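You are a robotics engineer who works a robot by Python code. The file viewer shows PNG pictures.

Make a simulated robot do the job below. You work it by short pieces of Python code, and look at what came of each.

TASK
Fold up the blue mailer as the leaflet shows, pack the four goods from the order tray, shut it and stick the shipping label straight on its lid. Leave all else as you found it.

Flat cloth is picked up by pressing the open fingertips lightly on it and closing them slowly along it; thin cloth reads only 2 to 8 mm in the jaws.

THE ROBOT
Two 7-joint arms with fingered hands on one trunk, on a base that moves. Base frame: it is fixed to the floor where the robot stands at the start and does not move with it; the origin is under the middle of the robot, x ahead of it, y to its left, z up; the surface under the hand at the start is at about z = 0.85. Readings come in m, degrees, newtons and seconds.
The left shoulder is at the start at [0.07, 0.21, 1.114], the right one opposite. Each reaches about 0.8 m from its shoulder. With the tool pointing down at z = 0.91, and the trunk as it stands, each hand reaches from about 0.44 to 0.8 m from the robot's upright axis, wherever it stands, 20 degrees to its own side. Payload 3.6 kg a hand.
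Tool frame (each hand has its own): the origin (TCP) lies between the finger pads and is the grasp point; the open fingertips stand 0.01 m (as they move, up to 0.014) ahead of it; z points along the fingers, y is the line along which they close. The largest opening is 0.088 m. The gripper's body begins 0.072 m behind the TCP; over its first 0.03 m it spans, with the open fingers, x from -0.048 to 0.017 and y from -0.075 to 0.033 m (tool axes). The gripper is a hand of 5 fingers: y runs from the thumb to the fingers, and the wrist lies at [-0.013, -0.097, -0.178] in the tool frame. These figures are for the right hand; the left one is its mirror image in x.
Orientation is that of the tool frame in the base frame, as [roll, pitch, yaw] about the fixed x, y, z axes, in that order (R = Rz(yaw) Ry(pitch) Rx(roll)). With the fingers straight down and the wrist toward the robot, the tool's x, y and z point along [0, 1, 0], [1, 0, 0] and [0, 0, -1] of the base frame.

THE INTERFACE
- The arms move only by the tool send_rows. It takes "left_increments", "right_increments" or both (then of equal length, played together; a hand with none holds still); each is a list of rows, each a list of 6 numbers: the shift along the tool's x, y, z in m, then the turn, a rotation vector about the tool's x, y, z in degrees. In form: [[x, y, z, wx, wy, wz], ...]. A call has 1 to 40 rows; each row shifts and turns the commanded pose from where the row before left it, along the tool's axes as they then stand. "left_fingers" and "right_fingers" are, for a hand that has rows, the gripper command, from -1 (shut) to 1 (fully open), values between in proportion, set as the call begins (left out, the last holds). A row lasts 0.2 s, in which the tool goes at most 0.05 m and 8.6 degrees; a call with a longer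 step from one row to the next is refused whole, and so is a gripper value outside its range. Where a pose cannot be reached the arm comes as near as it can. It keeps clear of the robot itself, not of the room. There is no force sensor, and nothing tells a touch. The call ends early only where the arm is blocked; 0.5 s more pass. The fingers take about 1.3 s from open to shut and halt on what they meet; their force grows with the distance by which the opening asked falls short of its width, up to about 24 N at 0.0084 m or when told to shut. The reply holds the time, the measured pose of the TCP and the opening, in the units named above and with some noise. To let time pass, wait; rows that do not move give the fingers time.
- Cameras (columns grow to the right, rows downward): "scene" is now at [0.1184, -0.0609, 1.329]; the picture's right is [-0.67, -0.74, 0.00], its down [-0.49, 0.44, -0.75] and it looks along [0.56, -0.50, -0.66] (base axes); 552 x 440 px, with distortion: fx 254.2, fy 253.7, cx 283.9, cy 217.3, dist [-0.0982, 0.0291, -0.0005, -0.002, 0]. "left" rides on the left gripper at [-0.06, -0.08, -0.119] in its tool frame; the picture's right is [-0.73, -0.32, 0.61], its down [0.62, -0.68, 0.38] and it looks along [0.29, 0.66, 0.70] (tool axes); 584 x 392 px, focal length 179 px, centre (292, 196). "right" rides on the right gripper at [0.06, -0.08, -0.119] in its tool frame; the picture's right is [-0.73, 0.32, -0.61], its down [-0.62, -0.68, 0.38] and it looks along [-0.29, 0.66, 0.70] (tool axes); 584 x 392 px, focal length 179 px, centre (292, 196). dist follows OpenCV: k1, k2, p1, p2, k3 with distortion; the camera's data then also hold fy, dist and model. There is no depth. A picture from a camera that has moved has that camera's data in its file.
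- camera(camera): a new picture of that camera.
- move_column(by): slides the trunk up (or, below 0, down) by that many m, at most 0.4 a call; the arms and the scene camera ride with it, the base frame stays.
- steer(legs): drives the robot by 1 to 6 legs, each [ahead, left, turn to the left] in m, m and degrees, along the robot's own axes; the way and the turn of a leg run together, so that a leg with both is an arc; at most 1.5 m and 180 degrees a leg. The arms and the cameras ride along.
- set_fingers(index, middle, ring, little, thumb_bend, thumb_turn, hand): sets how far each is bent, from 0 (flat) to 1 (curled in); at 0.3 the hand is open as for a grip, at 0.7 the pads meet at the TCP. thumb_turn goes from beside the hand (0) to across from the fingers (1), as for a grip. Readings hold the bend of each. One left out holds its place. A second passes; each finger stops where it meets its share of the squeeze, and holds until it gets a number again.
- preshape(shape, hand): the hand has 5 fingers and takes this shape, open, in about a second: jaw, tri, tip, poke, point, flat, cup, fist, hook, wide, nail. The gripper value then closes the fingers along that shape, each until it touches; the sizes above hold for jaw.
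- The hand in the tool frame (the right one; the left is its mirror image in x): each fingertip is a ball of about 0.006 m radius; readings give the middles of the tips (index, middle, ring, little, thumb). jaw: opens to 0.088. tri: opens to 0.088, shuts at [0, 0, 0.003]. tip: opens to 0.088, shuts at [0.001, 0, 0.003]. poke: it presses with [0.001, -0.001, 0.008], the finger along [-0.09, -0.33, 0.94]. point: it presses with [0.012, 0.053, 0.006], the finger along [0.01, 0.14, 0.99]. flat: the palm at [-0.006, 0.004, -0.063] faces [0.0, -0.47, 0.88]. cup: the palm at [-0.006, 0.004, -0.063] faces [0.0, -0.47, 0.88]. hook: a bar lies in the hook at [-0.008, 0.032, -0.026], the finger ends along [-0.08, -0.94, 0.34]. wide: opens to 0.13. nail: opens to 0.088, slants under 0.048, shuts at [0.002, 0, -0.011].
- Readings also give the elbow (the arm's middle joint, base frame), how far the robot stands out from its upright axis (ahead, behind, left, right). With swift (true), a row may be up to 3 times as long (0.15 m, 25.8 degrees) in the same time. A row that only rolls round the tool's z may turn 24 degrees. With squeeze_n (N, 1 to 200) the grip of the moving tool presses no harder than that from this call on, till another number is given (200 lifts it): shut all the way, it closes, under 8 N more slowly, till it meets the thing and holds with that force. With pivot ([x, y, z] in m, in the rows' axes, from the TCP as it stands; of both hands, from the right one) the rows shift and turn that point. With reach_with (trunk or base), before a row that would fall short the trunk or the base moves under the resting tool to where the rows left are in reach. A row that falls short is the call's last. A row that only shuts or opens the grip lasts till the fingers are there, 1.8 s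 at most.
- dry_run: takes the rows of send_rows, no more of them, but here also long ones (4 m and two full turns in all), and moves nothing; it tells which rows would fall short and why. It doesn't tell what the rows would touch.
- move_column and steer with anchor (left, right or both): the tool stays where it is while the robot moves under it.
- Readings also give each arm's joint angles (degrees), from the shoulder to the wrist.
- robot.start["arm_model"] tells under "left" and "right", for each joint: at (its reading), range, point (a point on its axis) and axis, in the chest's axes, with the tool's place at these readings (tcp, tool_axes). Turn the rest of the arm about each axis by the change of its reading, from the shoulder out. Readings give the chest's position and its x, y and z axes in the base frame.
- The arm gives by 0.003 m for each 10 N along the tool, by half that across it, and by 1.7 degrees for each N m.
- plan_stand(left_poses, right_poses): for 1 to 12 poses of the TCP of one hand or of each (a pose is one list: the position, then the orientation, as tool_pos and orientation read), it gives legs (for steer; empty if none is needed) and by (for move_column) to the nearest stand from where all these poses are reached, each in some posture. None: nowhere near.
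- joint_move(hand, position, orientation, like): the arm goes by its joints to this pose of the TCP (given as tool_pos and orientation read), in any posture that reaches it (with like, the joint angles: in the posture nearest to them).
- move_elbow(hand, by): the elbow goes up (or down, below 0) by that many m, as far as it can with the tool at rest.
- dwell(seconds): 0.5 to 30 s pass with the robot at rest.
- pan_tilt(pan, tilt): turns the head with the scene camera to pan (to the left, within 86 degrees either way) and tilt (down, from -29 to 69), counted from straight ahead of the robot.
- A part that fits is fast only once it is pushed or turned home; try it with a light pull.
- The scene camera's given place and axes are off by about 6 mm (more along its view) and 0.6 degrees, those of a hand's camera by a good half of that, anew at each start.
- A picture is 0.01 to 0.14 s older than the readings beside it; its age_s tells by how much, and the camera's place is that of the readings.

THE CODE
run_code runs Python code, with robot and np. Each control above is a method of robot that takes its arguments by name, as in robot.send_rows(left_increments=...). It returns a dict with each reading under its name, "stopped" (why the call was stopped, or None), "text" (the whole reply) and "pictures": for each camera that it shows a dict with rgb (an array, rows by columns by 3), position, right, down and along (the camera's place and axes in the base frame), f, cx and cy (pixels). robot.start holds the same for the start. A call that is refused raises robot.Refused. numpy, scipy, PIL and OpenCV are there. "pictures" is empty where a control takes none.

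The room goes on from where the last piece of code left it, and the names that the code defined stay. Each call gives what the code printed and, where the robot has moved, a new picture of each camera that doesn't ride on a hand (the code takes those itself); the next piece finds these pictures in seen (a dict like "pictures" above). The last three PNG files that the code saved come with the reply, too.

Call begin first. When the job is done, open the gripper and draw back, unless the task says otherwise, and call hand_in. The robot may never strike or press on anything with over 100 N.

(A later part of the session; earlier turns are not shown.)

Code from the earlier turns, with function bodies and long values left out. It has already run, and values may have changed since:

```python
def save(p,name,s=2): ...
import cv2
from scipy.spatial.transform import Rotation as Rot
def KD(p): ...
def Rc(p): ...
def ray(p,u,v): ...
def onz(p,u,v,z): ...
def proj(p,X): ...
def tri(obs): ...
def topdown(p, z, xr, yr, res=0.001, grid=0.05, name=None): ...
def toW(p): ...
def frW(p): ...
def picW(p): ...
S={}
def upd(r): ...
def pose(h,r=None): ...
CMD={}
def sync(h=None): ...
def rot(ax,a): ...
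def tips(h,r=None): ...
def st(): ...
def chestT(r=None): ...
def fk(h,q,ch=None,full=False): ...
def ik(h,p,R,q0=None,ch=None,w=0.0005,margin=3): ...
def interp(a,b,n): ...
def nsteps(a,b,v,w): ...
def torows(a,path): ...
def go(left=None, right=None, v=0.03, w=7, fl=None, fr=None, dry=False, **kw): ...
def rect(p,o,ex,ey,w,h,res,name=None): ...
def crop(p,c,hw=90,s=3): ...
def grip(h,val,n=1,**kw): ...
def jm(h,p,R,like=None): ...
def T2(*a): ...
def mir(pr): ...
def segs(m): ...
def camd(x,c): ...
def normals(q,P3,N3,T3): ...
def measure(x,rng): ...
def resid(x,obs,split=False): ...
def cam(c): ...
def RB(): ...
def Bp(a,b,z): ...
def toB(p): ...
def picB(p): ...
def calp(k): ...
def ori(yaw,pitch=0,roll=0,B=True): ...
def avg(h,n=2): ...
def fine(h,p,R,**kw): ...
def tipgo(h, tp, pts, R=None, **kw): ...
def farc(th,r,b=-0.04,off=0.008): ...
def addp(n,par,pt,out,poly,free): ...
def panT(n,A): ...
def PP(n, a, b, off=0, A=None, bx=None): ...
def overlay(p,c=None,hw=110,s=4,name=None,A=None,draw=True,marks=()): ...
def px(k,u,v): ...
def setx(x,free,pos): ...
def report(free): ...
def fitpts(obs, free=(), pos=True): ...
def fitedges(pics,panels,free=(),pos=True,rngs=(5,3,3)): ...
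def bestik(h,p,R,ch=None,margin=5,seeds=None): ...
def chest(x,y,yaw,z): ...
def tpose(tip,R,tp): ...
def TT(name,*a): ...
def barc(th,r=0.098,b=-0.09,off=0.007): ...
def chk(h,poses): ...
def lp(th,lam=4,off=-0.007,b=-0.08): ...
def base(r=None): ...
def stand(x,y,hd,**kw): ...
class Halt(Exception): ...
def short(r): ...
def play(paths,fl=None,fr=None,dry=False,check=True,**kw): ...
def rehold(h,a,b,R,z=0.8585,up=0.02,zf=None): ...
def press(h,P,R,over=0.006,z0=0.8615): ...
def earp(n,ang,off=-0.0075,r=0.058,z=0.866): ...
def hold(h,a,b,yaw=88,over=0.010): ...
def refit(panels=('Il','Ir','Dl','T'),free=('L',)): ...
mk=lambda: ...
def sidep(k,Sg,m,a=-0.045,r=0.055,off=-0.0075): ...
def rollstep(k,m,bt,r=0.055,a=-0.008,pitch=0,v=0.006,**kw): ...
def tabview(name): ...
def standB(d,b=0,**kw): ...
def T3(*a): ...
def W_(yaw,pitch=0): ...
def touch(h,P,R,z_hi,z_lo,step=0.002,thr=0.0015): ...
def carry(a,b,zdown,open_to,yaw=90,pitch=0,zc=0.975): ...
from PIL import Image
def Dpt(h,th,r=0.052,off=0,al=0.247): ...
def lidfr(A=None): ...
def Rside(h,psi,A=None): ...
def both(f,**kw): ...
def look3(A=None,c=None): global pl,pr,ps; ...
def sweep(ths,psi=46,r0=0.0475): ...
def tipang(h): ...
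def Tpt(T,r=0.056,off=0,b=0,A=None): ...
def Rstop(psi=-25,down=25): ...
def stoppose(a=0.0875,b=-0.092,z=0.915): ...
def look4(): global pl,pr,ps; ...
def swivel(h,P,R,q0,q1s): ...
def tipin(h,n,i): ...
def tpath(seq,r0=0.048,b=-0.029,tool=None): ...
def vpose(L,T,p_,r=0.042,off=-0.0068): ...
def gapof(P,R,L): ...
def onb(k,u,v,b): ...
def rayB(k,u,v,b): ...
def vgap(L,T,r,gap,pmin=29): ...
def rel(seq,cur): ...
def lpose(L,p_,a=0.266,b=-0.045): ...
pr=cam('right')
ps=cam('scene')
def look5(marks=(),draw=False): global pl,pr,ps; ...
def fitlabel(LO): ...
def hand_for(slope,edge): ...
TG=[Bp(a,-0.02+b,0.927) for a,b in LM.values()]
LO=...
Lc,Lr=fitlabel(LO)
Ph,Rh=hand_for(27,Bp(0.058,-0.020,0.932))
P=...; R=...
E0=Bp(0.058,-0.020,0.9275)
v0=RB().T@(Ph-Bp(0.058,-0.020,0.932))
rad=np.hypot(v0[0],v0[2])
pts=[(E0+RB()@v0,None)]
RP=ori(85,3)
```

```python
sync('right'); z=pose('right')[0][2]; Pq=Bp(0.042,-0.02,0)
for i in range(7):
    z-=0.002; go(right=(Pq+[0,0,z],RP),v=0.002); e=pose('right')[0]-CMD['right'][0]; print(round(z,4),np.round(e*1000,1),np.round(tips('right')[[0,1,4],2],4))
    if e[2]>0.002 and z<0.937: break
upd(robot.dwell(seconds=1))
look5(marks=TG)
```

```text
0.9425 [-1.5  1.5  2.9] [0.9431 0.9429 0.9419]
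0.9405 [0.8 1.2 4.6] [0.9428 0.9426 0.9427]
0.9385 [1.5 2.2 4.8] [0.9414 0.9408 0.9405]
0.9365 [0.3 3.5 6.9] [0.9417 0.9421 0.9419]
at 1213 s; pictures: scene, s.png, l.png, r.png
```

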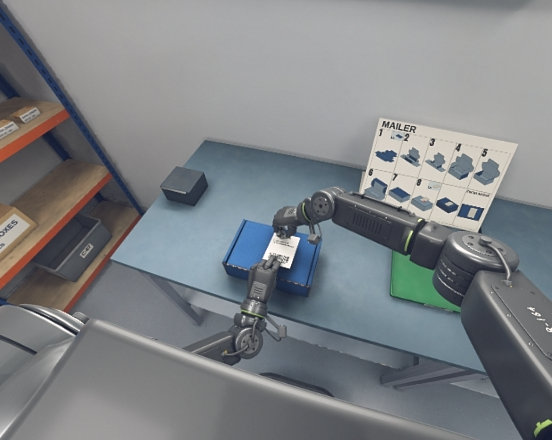

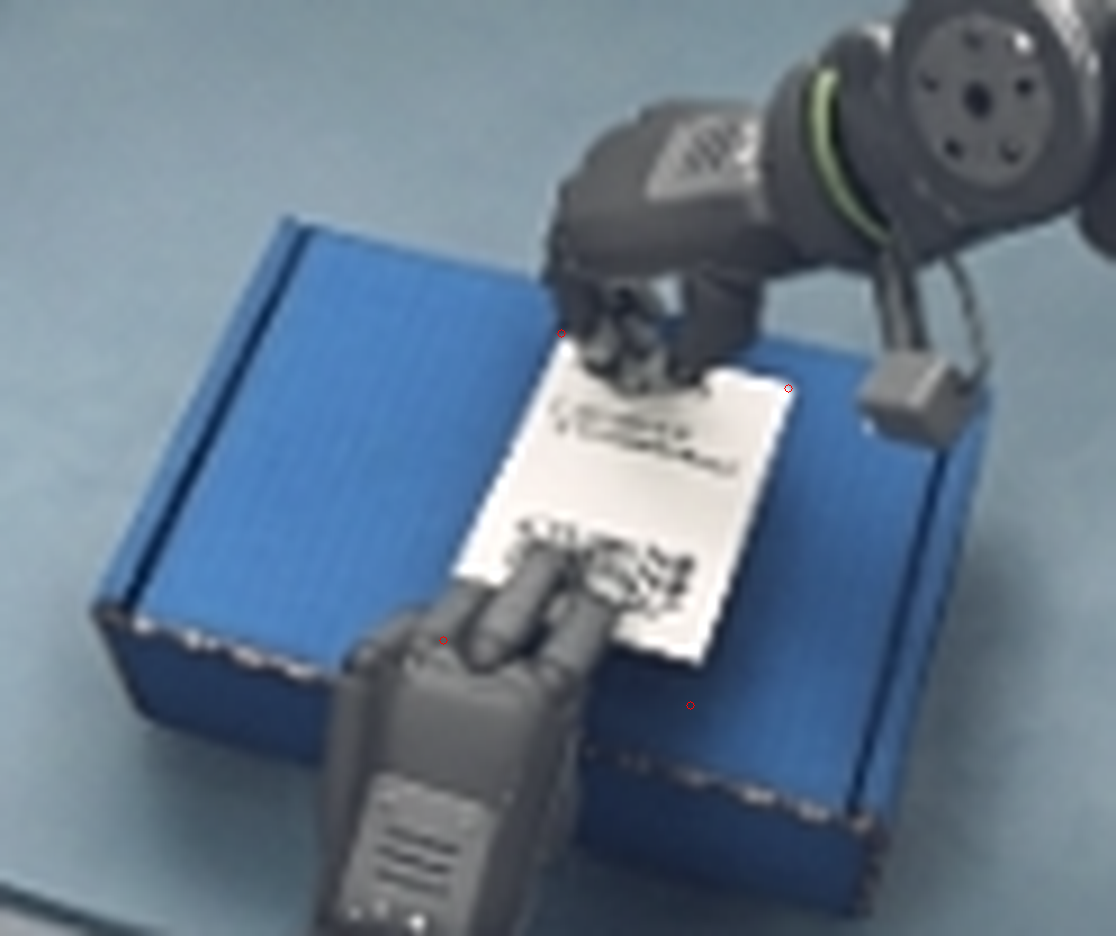

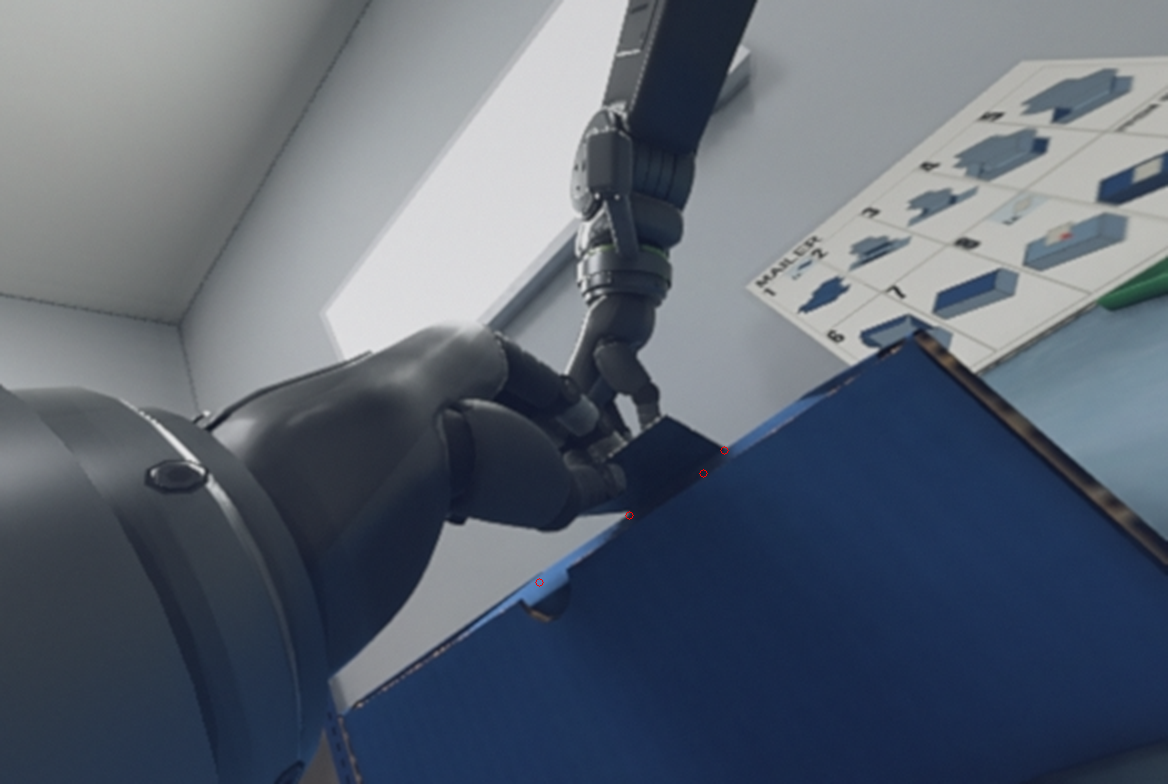

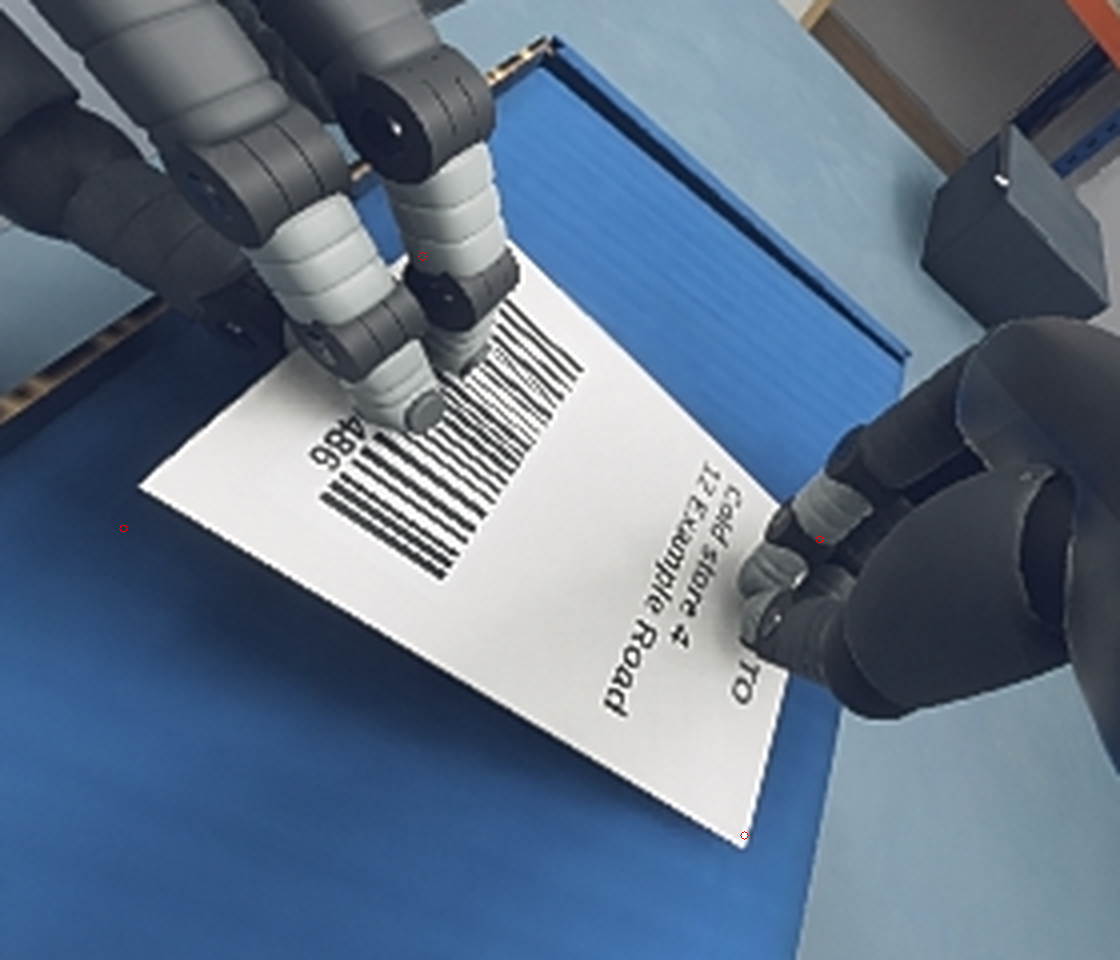

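```python
go(right=(Pq+[0,0,0.9405],RP),v=0.002); print(np.round((pose('right')[0]-CMD['right'][0])*1000,1))
upd(robot.set_fingers(index=0.45,middle=0.45,hand='left')); print(S['r']['left_fingertips'])
P0=CMD['left'][0].copy()
go(left=[(P0+RB()@[-0.006,0,-0.0015],None),(P0+RB()@[-0.02,0,-0.002],None),(P0+RB()@[-0.04,0,0.002],None)],right=[(Pq+[0,0,0.940],RP),(Pq+[0,0,0.938],RP),(Pq+[0,0,0.9365],RP)],v=0.003); upd(robot.dwell(seconds=0.5)); st()
print(np.round(tips('right')[[0,1,4],2],4))
look5(marks=TG)
```

```text
[0.3 3.1 2.4]
[[-0.0082, 0.0132, 0.0026], [0.0067, 0.0121, 0.0013], [0.0213, -0.0042, -0.0545], [0.0298, -0.0054, -0.0596], [-0.0014, -0.0085, 0.0031]]
left [ 0.4443 -0.0091  0.9532] z [ 0.92 -0.01 -0.4 ] y [0.4  0.01 0.92] open 0.0238 err [-0.5 -2.  -0.8] 0.3deg q [-19.6, 28.3, -43.4, 102.5, -117.3, -57.1, 127.1]
right [ 0.5694 -0.0012  0.9388] z [-0.    0.05 -1.  ] y [0.08 1.   0.05] open 0.0031 err [-1.1  2.8  2.3] 0.5deg q [64.8, 4.7, -93.9, 62.7, 93.1, -38.5, -36.2]
t 1219.6 stopped None chest [ 0.0757 -0.1455  1.339 ]
[0.9353 0.9364 0.9369]
at 1220 s; pictures: scene, s.png, l.png, r.png
```

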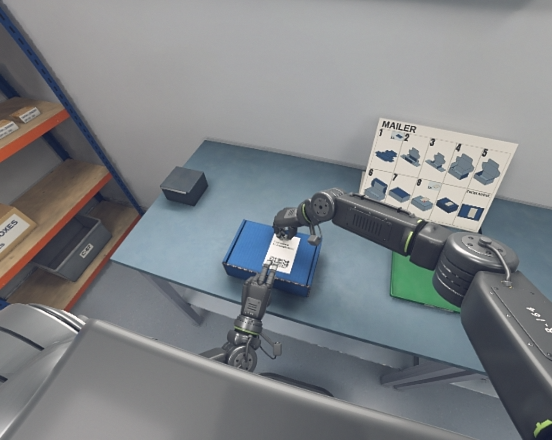

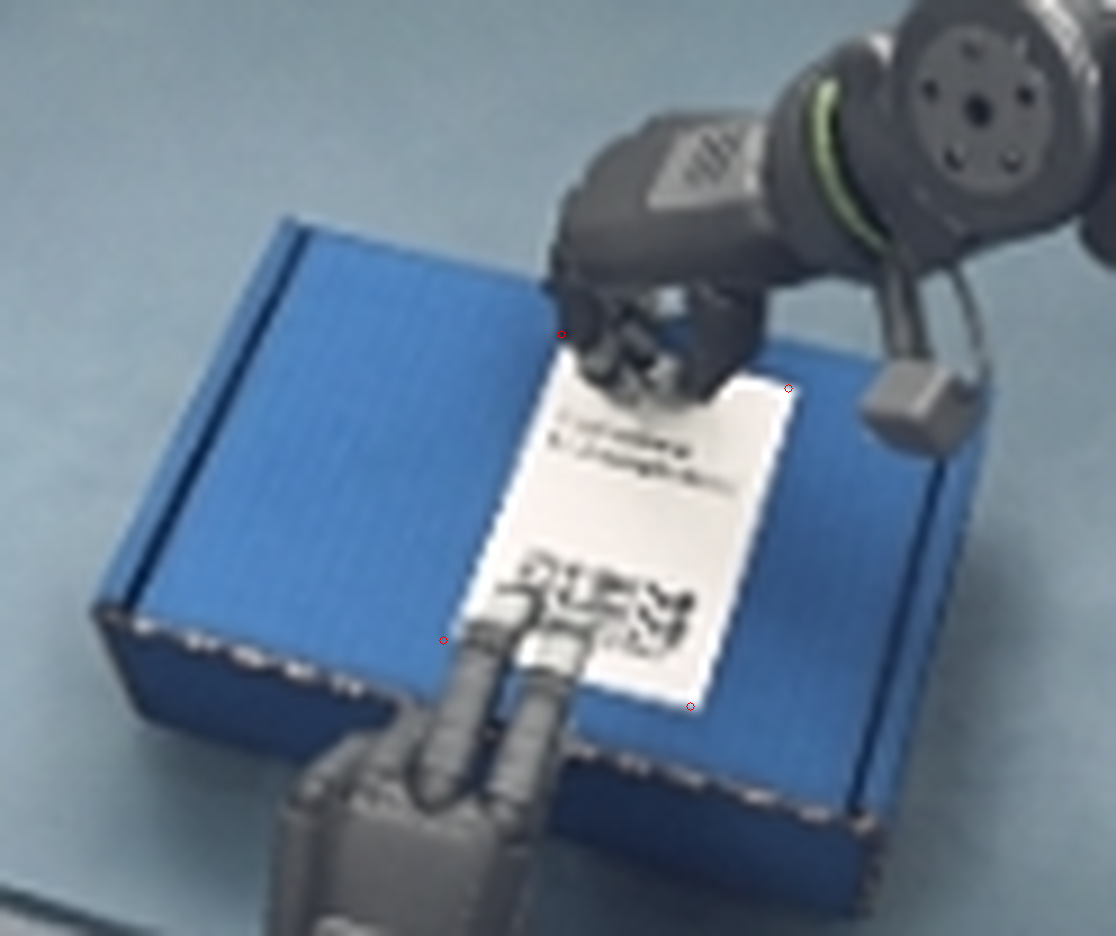

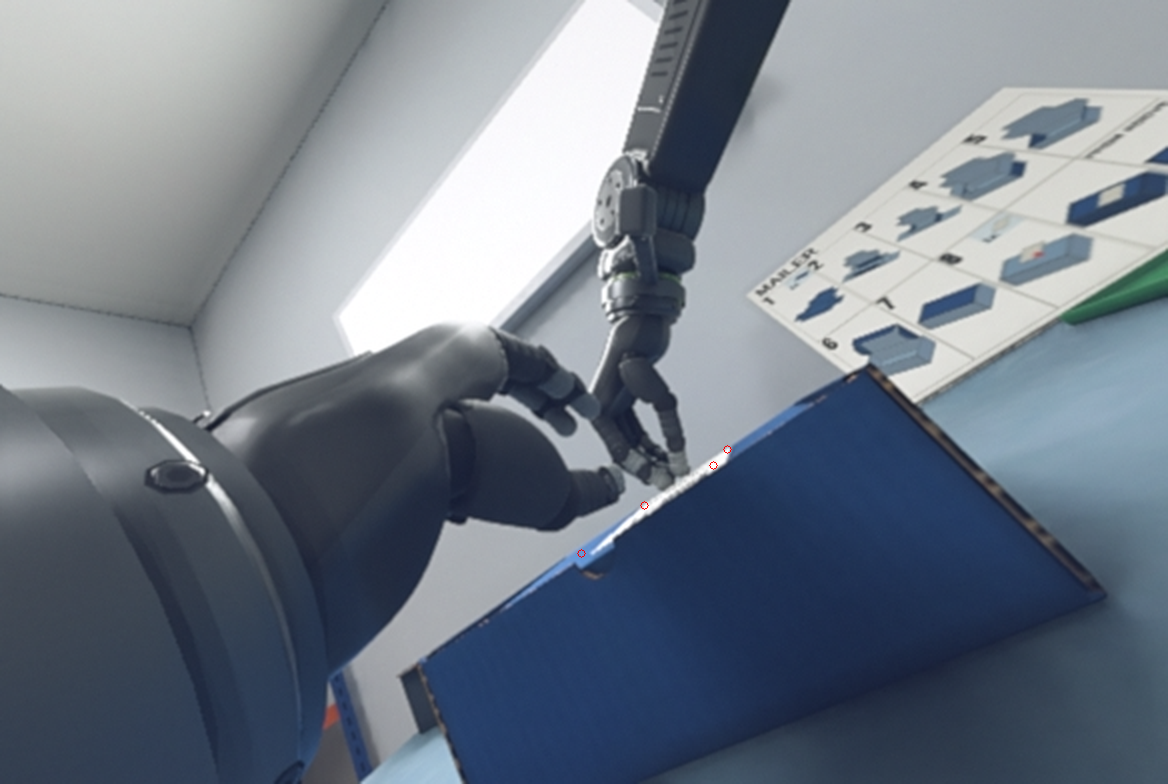

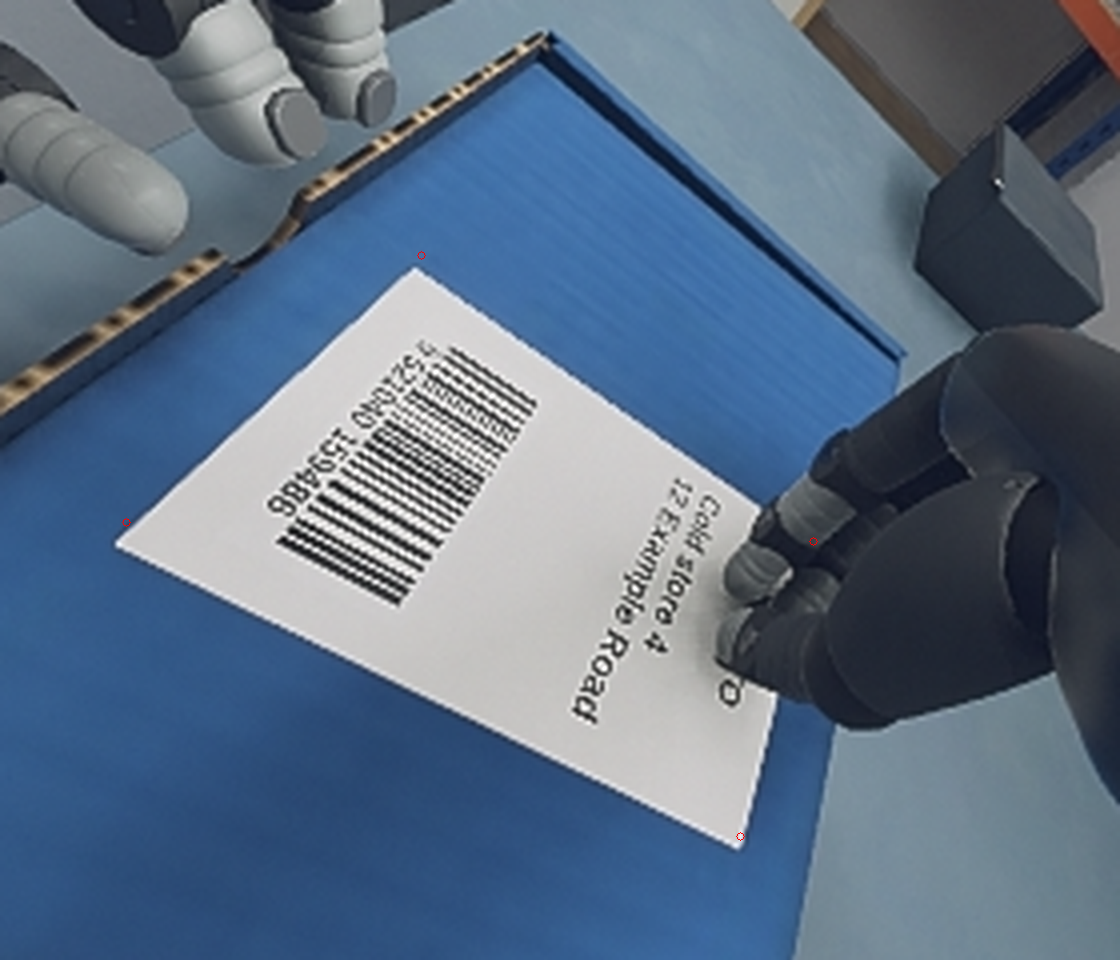

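```python
go(left=[(P0+RB()@[-0.06,0.0,0.02],None),(Bp(-0.10,0.20,1.05),ori(-30,30))],v=0.02,w=5)
go(right=(Pq+[0,0,0.95],RP),v=0.003); go(right=(Bp(0.06,0.06,1.03),ori(85,0)),v=0.015); upd(robot.dwell(seconds=0.5))
def lidview(name='t.png'):
    global ps,pr
    pr=cam('right'); ps=cam('scene'); ex=RB()@[0,-1,0]; ey=RB()@[-1,0,0]
    a=rect(pr,Bp(0.10,0.14,0.926),ex,ey,0.28,0.20,0.0004); b=rect(ps,Bp(0.10,0.14,0.926),ex,ey,0.28,0.20,0.0004)
    Image.fromarray(np.hstack([a,b])).save(name); return a,b
a,b=lidview(); overlay(pr,None,s=2,name='r.png',draw=False,marks=TG);
```

```text
at 1228 s; pictures: scene, t.png, r.png
```

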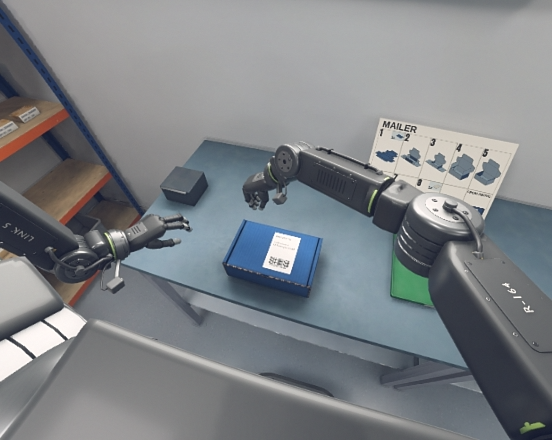

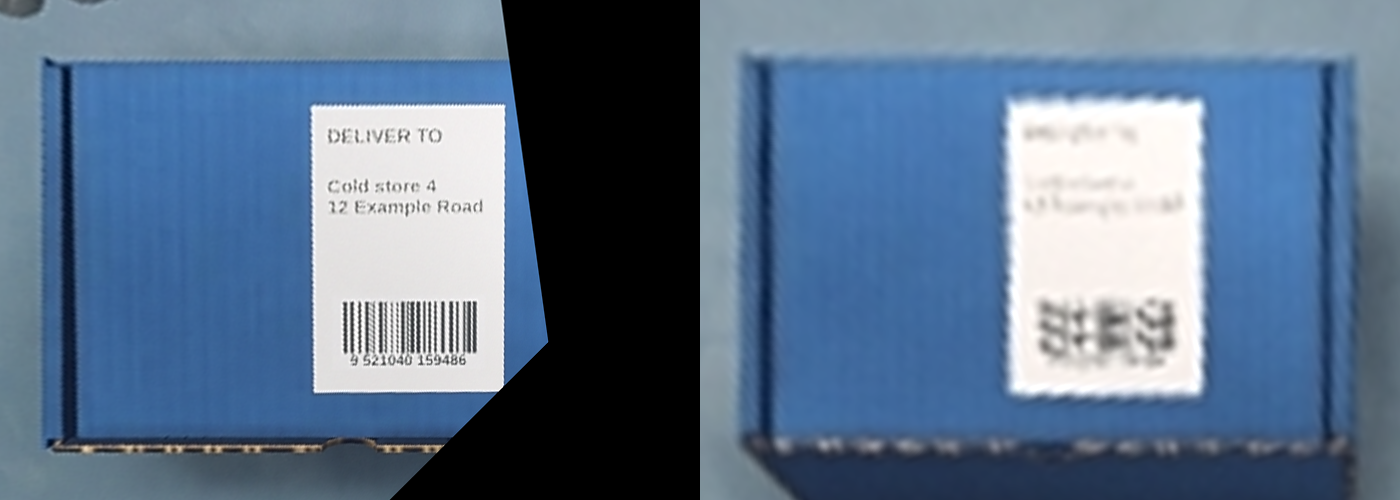

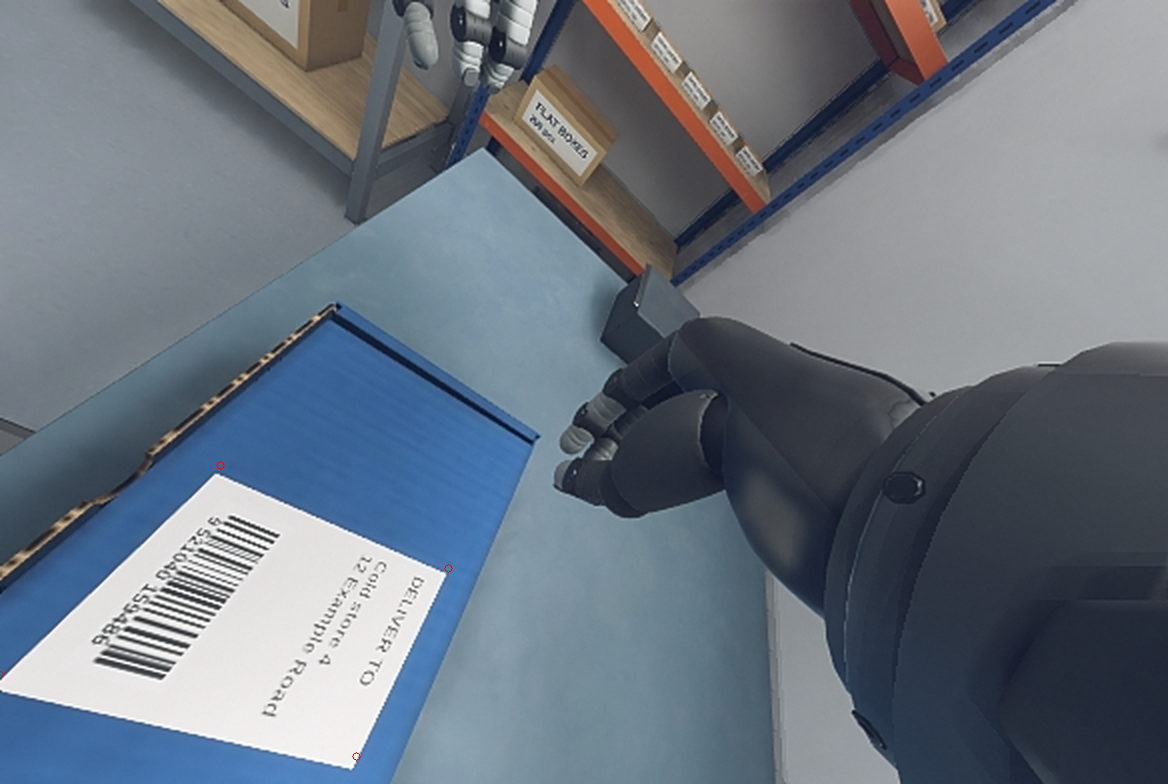

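```python
RP=ori(85,3)
go(right=(Bp(0.036,-0.022,0.955),RP),v=0.02)
for a_,b_ in ((0.036,-0.022),(0.036,0.002),(0.036,-0.044),(0.008,-0.022),(-0.018,-0.022),(-0.043,-0.022),(-0.043,0.002),(-0.043,-0.044),(-0.003,-0.044),(-0.003,0.002)):
    zs=0.9282-(0.079-a_)*0.028+0.0095
    go(right=(Bp(a_,b_,zs+0.010),RP),v=0.012); CMD['right']=avg('right',1)
    go(right=(Bp(a_,b_,zs-0.0035),RP),v=0.003); upd(robot.dwell(seconds=0.7))
    e=(pose('right')[0]-CMD['right'][0])[2]
    if e<0.002:
        go(right=(Bp(a_,b_,zs-0.0055),RP),v=0.003); upd(robot.dwell(seconds=0.7)); e=(pose('right')[0]-CMD['right'][0])[2]
    print(a_,b_,'over mm',round(e*1000,1),np.round(tips('right')[[0,1,4],2],4))
    go(right=(Bp(a_,b_,zs+0.012),RP),v=0.006)
go(right=(Bp(0.03,-0.06,1.04),ori(85,0)),v=0.015); upd(robot.dwell(seconds=1))
a,b=lidview(); overlay(pr,None,s=2,name='r.png',draw=False,marks=TG);
```

```text
0.036 -0.022 over mm 5.8 [0.9353 0.9364 0.9362]
0.036 0.002 over mm 6.2 [0.9357 0.9368 0.9361]
0.036 -0.044 over mm 5.6 [0.9351 0.9362 0.9361]
0.008 -0.022 over mm 5.6 [0.9343 0.9355 0.9356]
-0.018 -0.022 over mm 5.6 [0.9335 0.9348 0.9343]
-0.043 -0.022 over mm 4.9 [0.9322 0.9333 0.9332]
-0.043 0.002 over mm 5.4 [0.9328 0.9339 0.9333]
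-0.043 -0.044 over mm 4.1 [0.9314 0.9326 0.9328]
-0.003 -0.044 over mm 5.9 [0.9343 0.9355 0.9357]
-0.003 0.002 over mm 5.8 [0.9342 0.9354 0.9348]
at 1283 s; pictures: scene, t.png, r.png
```

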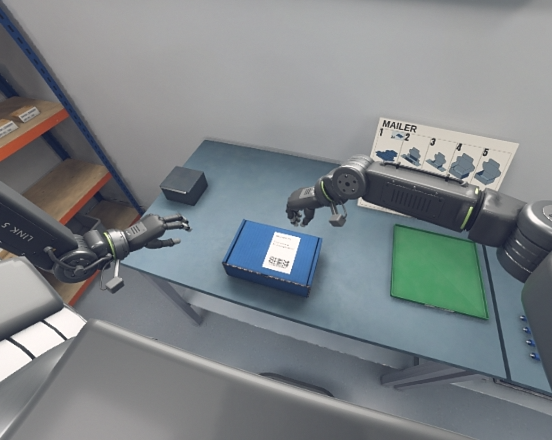

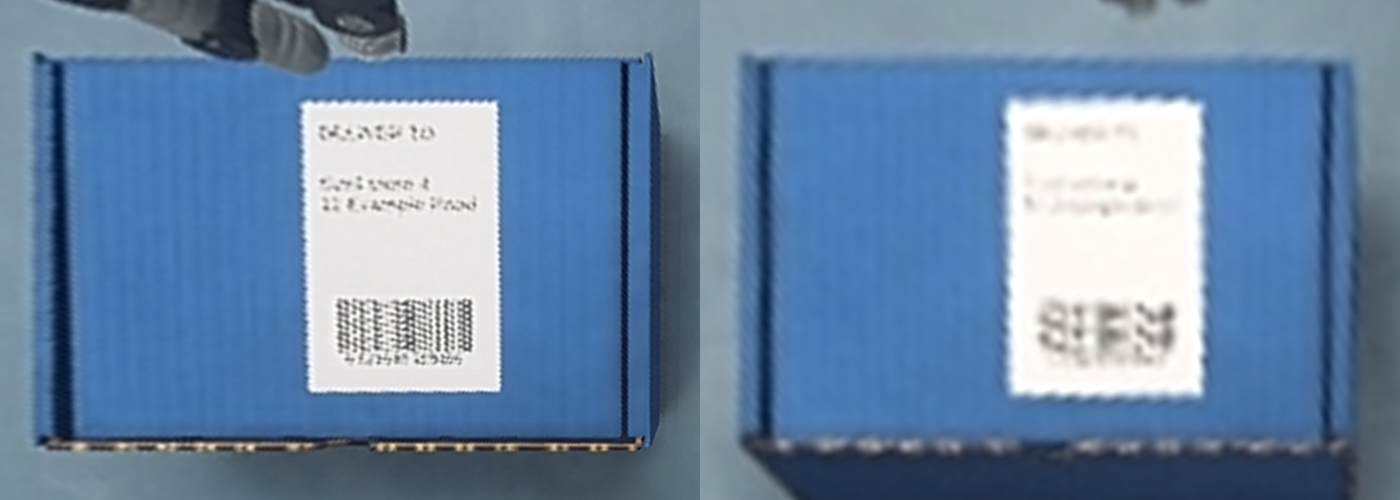

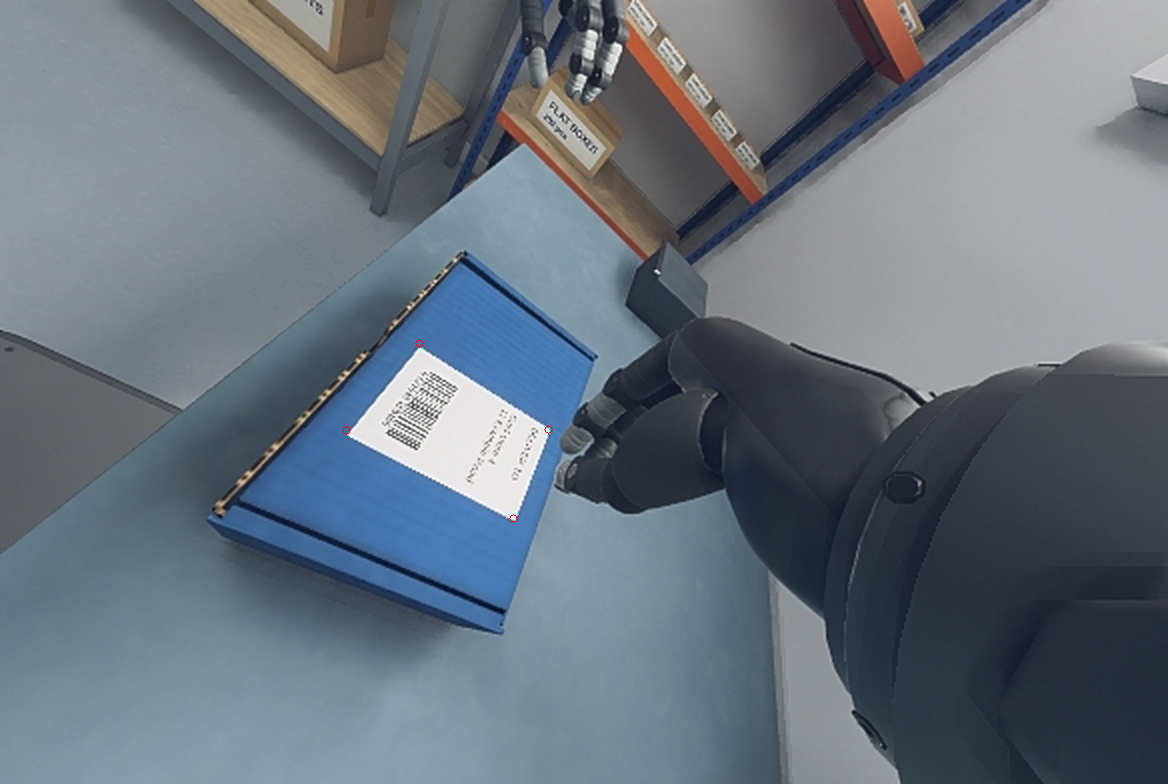

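```python
def labelpos(im):
    g=im.astype(float); m=(g.min(2)>170).astype(np.uint8); m=cv2.morphologyEx(m,cv2.MORPH_CLOSE,np.ones((25,25),np.uint8)); m[:85]=0; m[410:]=0
    c=max(cv2.findContours(m,cv2.RETR_EXTERNAL,cv2.CHAIN_APPROX_NONE)[0],key=cv2.contourArea); (cx,cy),(w,h),an=cv2.minAreaRect(c)
    row=g[200:380].mean(0); bl=row[:,2]-row[:,0]; dark=row.sum(1)
    gl=np.argmin(dark[40:100])+40; gr=np.argmin(dark[600:640])+600
    return dict(label_b=round(0.14-cx*0.0004,4),label_a=round(0.10-cy*0.0004,4),ang=round((an+45)%90-45,2),gapL=round(0.14-gl*0.0004,4),gapR=round(0.14-gr*0.0004,4),from_right_gap_mm=round((gr-cx)*0.4,1))
print('before',labelpos(a),labelpos(b))
a_,b_=0.0,-0.024; zs=0.9282-(0.079-a_)*0.028+0.0115
go(right=(Bp(a_,b_,zs+0.010),RP),v=0.012); CMD['right']=avg('right',1)
go(right=(Bp(a_,b_,zs-0.0015),RP),v=0.003); print(np.round((pose('right')[0]-CMD['right'][0])*1000,1),np.round(toB(tips('right')[0]),4))
go(right=(Bp(a_,b_+0.007,zs-0.0015),RP),v=0.0015); print(np.round((pose('right')[0]-CMD['right'][0])*1000,1),np.round(toB(tips('right')[0]),4))
go(right=(Bp(a_,b_+0.007,zs+0.012),RP),v=0.004)
go(right=(Bp(0.03,-0.06,1.04),ori(85,0)),v=0.015); upd(robot.dwell(seconds=1))
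a,b=lidview(); print('after',labelpos(a),labelpos(b))
```

```text
before {'label_b': -0.0204, 'label_a': 0.0017, 'ang': -0.64, 'gapL': np.float64(0.1156), 'gapR': np.float64(-0.1096), 'from_right_gap_mm': np.float64(89.2)} {'label_b': -0.0219, 'label_a': 0.0011, 'ang': -0.46, 'gapL': np.float64(0.114), 'gapR': np.float64(-0.1104), 'from_right_gap_mm': np.float64(88.5)}
[-1.2 -0.1  3.5] [-0.0055 -0.016   0.936 ]
[-0.7  0.1  2.5] [-0.0049 -0.0088  0.935 ]
after {'label_b': -0.0217, 'label_a': 0.0, 'ang': -0.52, 'gapL': np.float64(0.114), 'gapR': np.float64(-0.1108), 'from_right_gap_mm': np.float64(89.1)} {'label_b': -0.0219, 'label_a': 0.0011, 'ang': -0.3, 'gapL': np.float64(0.114), 'gapR': np.float64(-0.1104), 'from_right_gap_mm': np.float64(88.5)}
at 1293 s; pictures: scene, t.png
```

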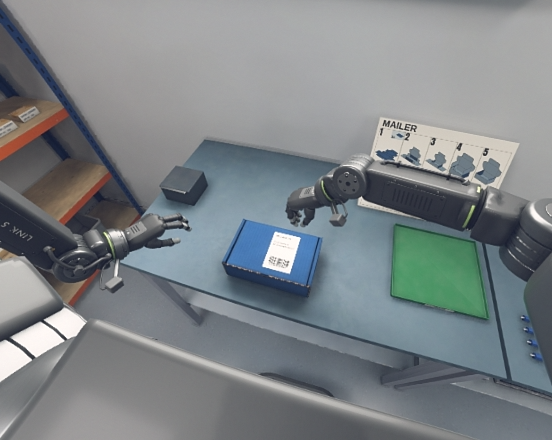

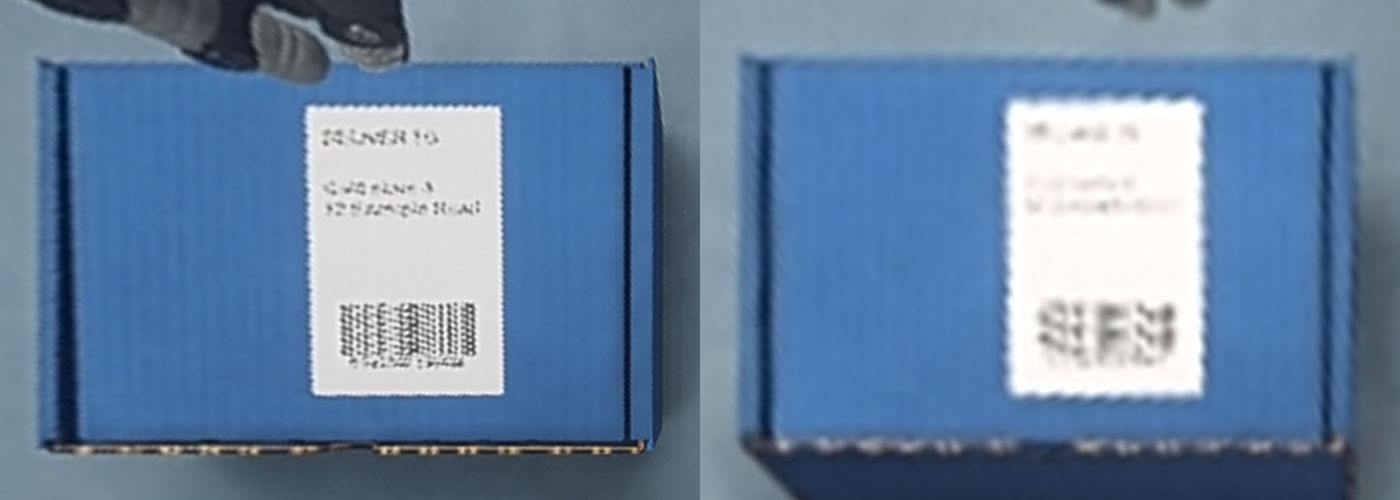

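```python
go(right=(Bp(-0.08,-0.30,1.07),ori(45,20)),v=0.025,w=5,fr=1,squeeze_n=200)
upd(robot.preshape(shape='jaw',hand='left')); grip('left',1)
upd(robot.dwell(seconds=20))
pl=cam('left'); overlay(pl,Bp(0,0,0.9),(110,90),5,name='l.png',draw=False);
standB(0.62,0.0); upd(robot.pan_tilt(pan=-3,tilt=42)); upd(robot.dwell(seconds=5)); st()
ps=cam('scene')
mk=[np.array(x) for x in ((0.52,-0.326,0.861),(0.775,-0.326,0.861),(0.5225,-0.595,0.861),(0.775,-0.595,0.861),(0.6576,0.3639,0.9219),(0.7666,0.3639,0.9205),(0.6592,0.3647,0.85))]
overlay(ps,Bp(0.1,-0.05,0.9),(200,110),3,name='s.png',draw=False,marks=mk); overlay(ps,Bp(0,0,0.9),(50,40),10,name='b.png',draw=False);
```

```text
base [-0.087  0.007  0.5  ] None []
left [0.2729 0.3548 1.0493] z [ 0.43 -0.26 -0.87] y [ 0.74 -0.44  0.5 ] open 0.0815 err [ 1.7 -2.8  0. ] 0.2deg q [-40.1, 125.0, -36.7, 123.7, -89.0, -60.3, 171.7]
right [ 0.2874 -0.1453  1.0704] z [ 0.24  0.24 -0.94] y [0.67 0.66 0.34] open 0.0807 err [ 1.9 -2.2 -0.4] 0.1deg q [52.1, 80.6, -84.7, 142.4, 18.2, -27.0, 50.9]
t 1330.2 stopped None chest [-0.0858  0.004   1.3362]
at 1331 s; pictures: scene, l.png, s.png, b.png
```

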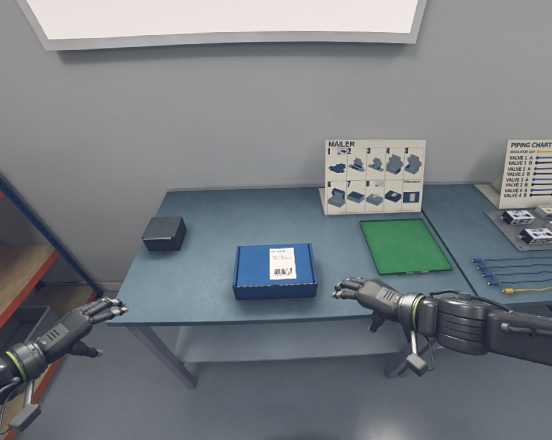

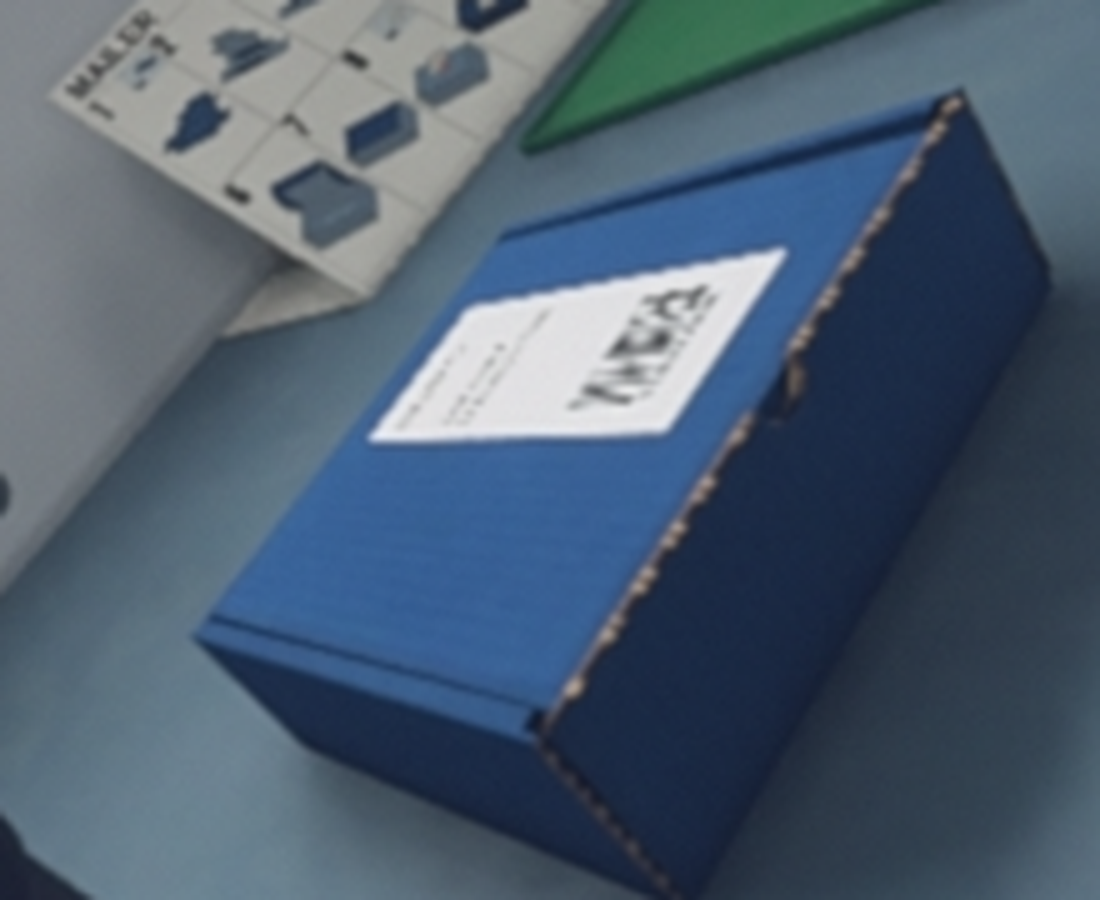

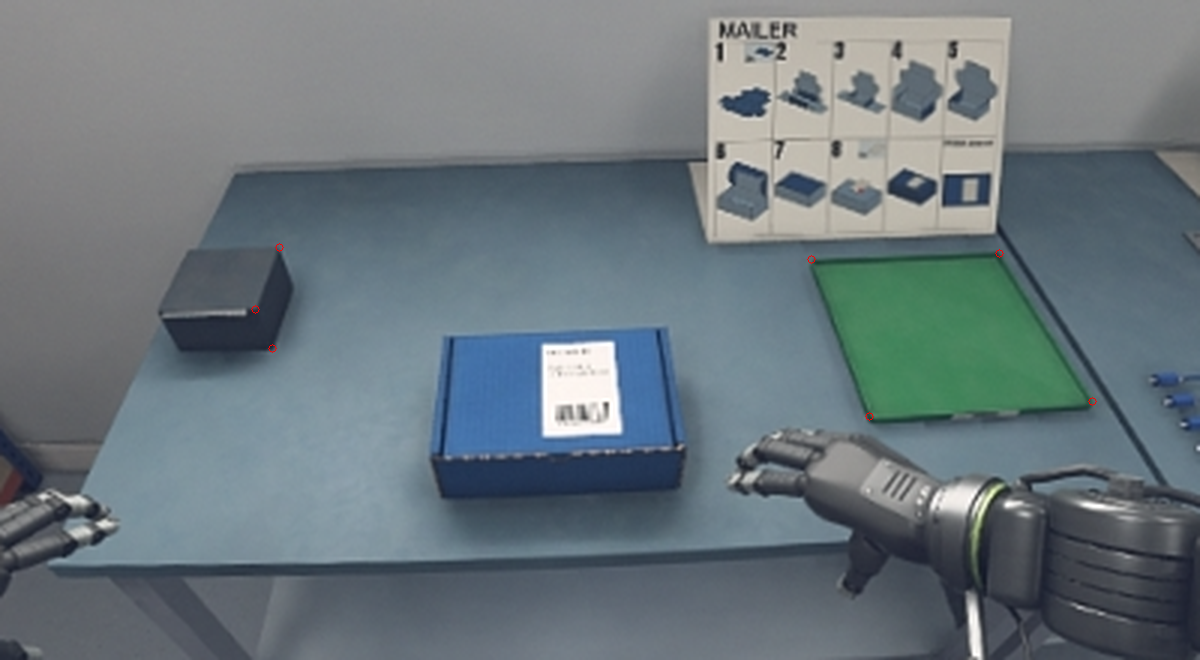

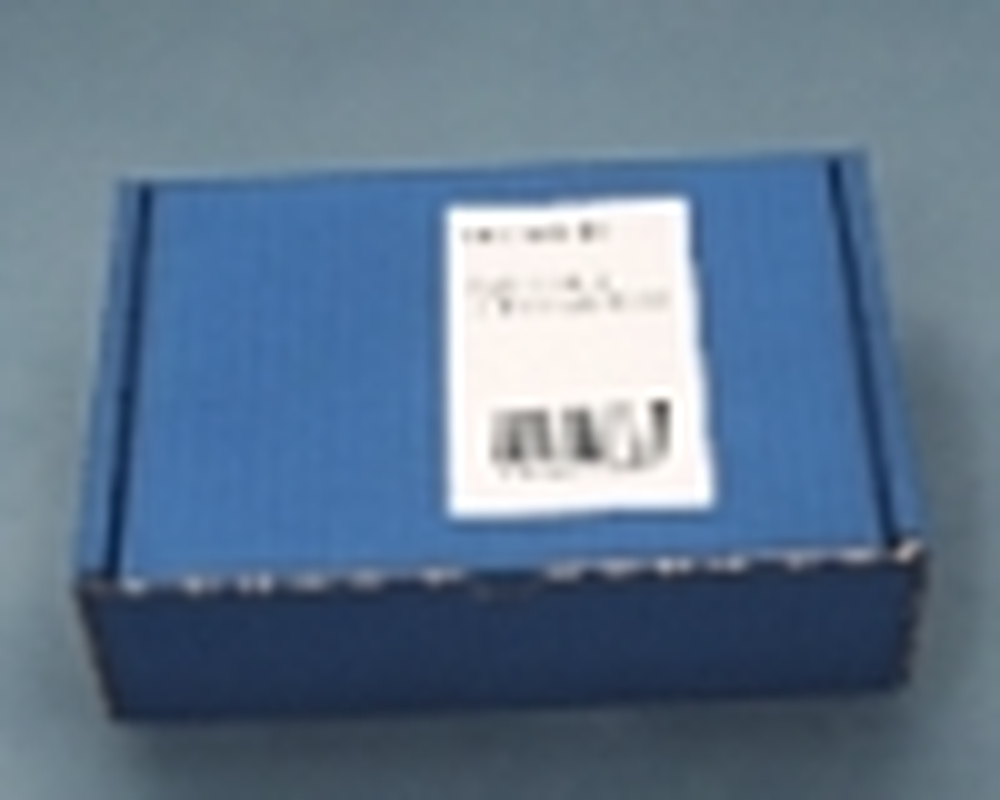

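Request:
hand_in()

```text
Handed in.
```

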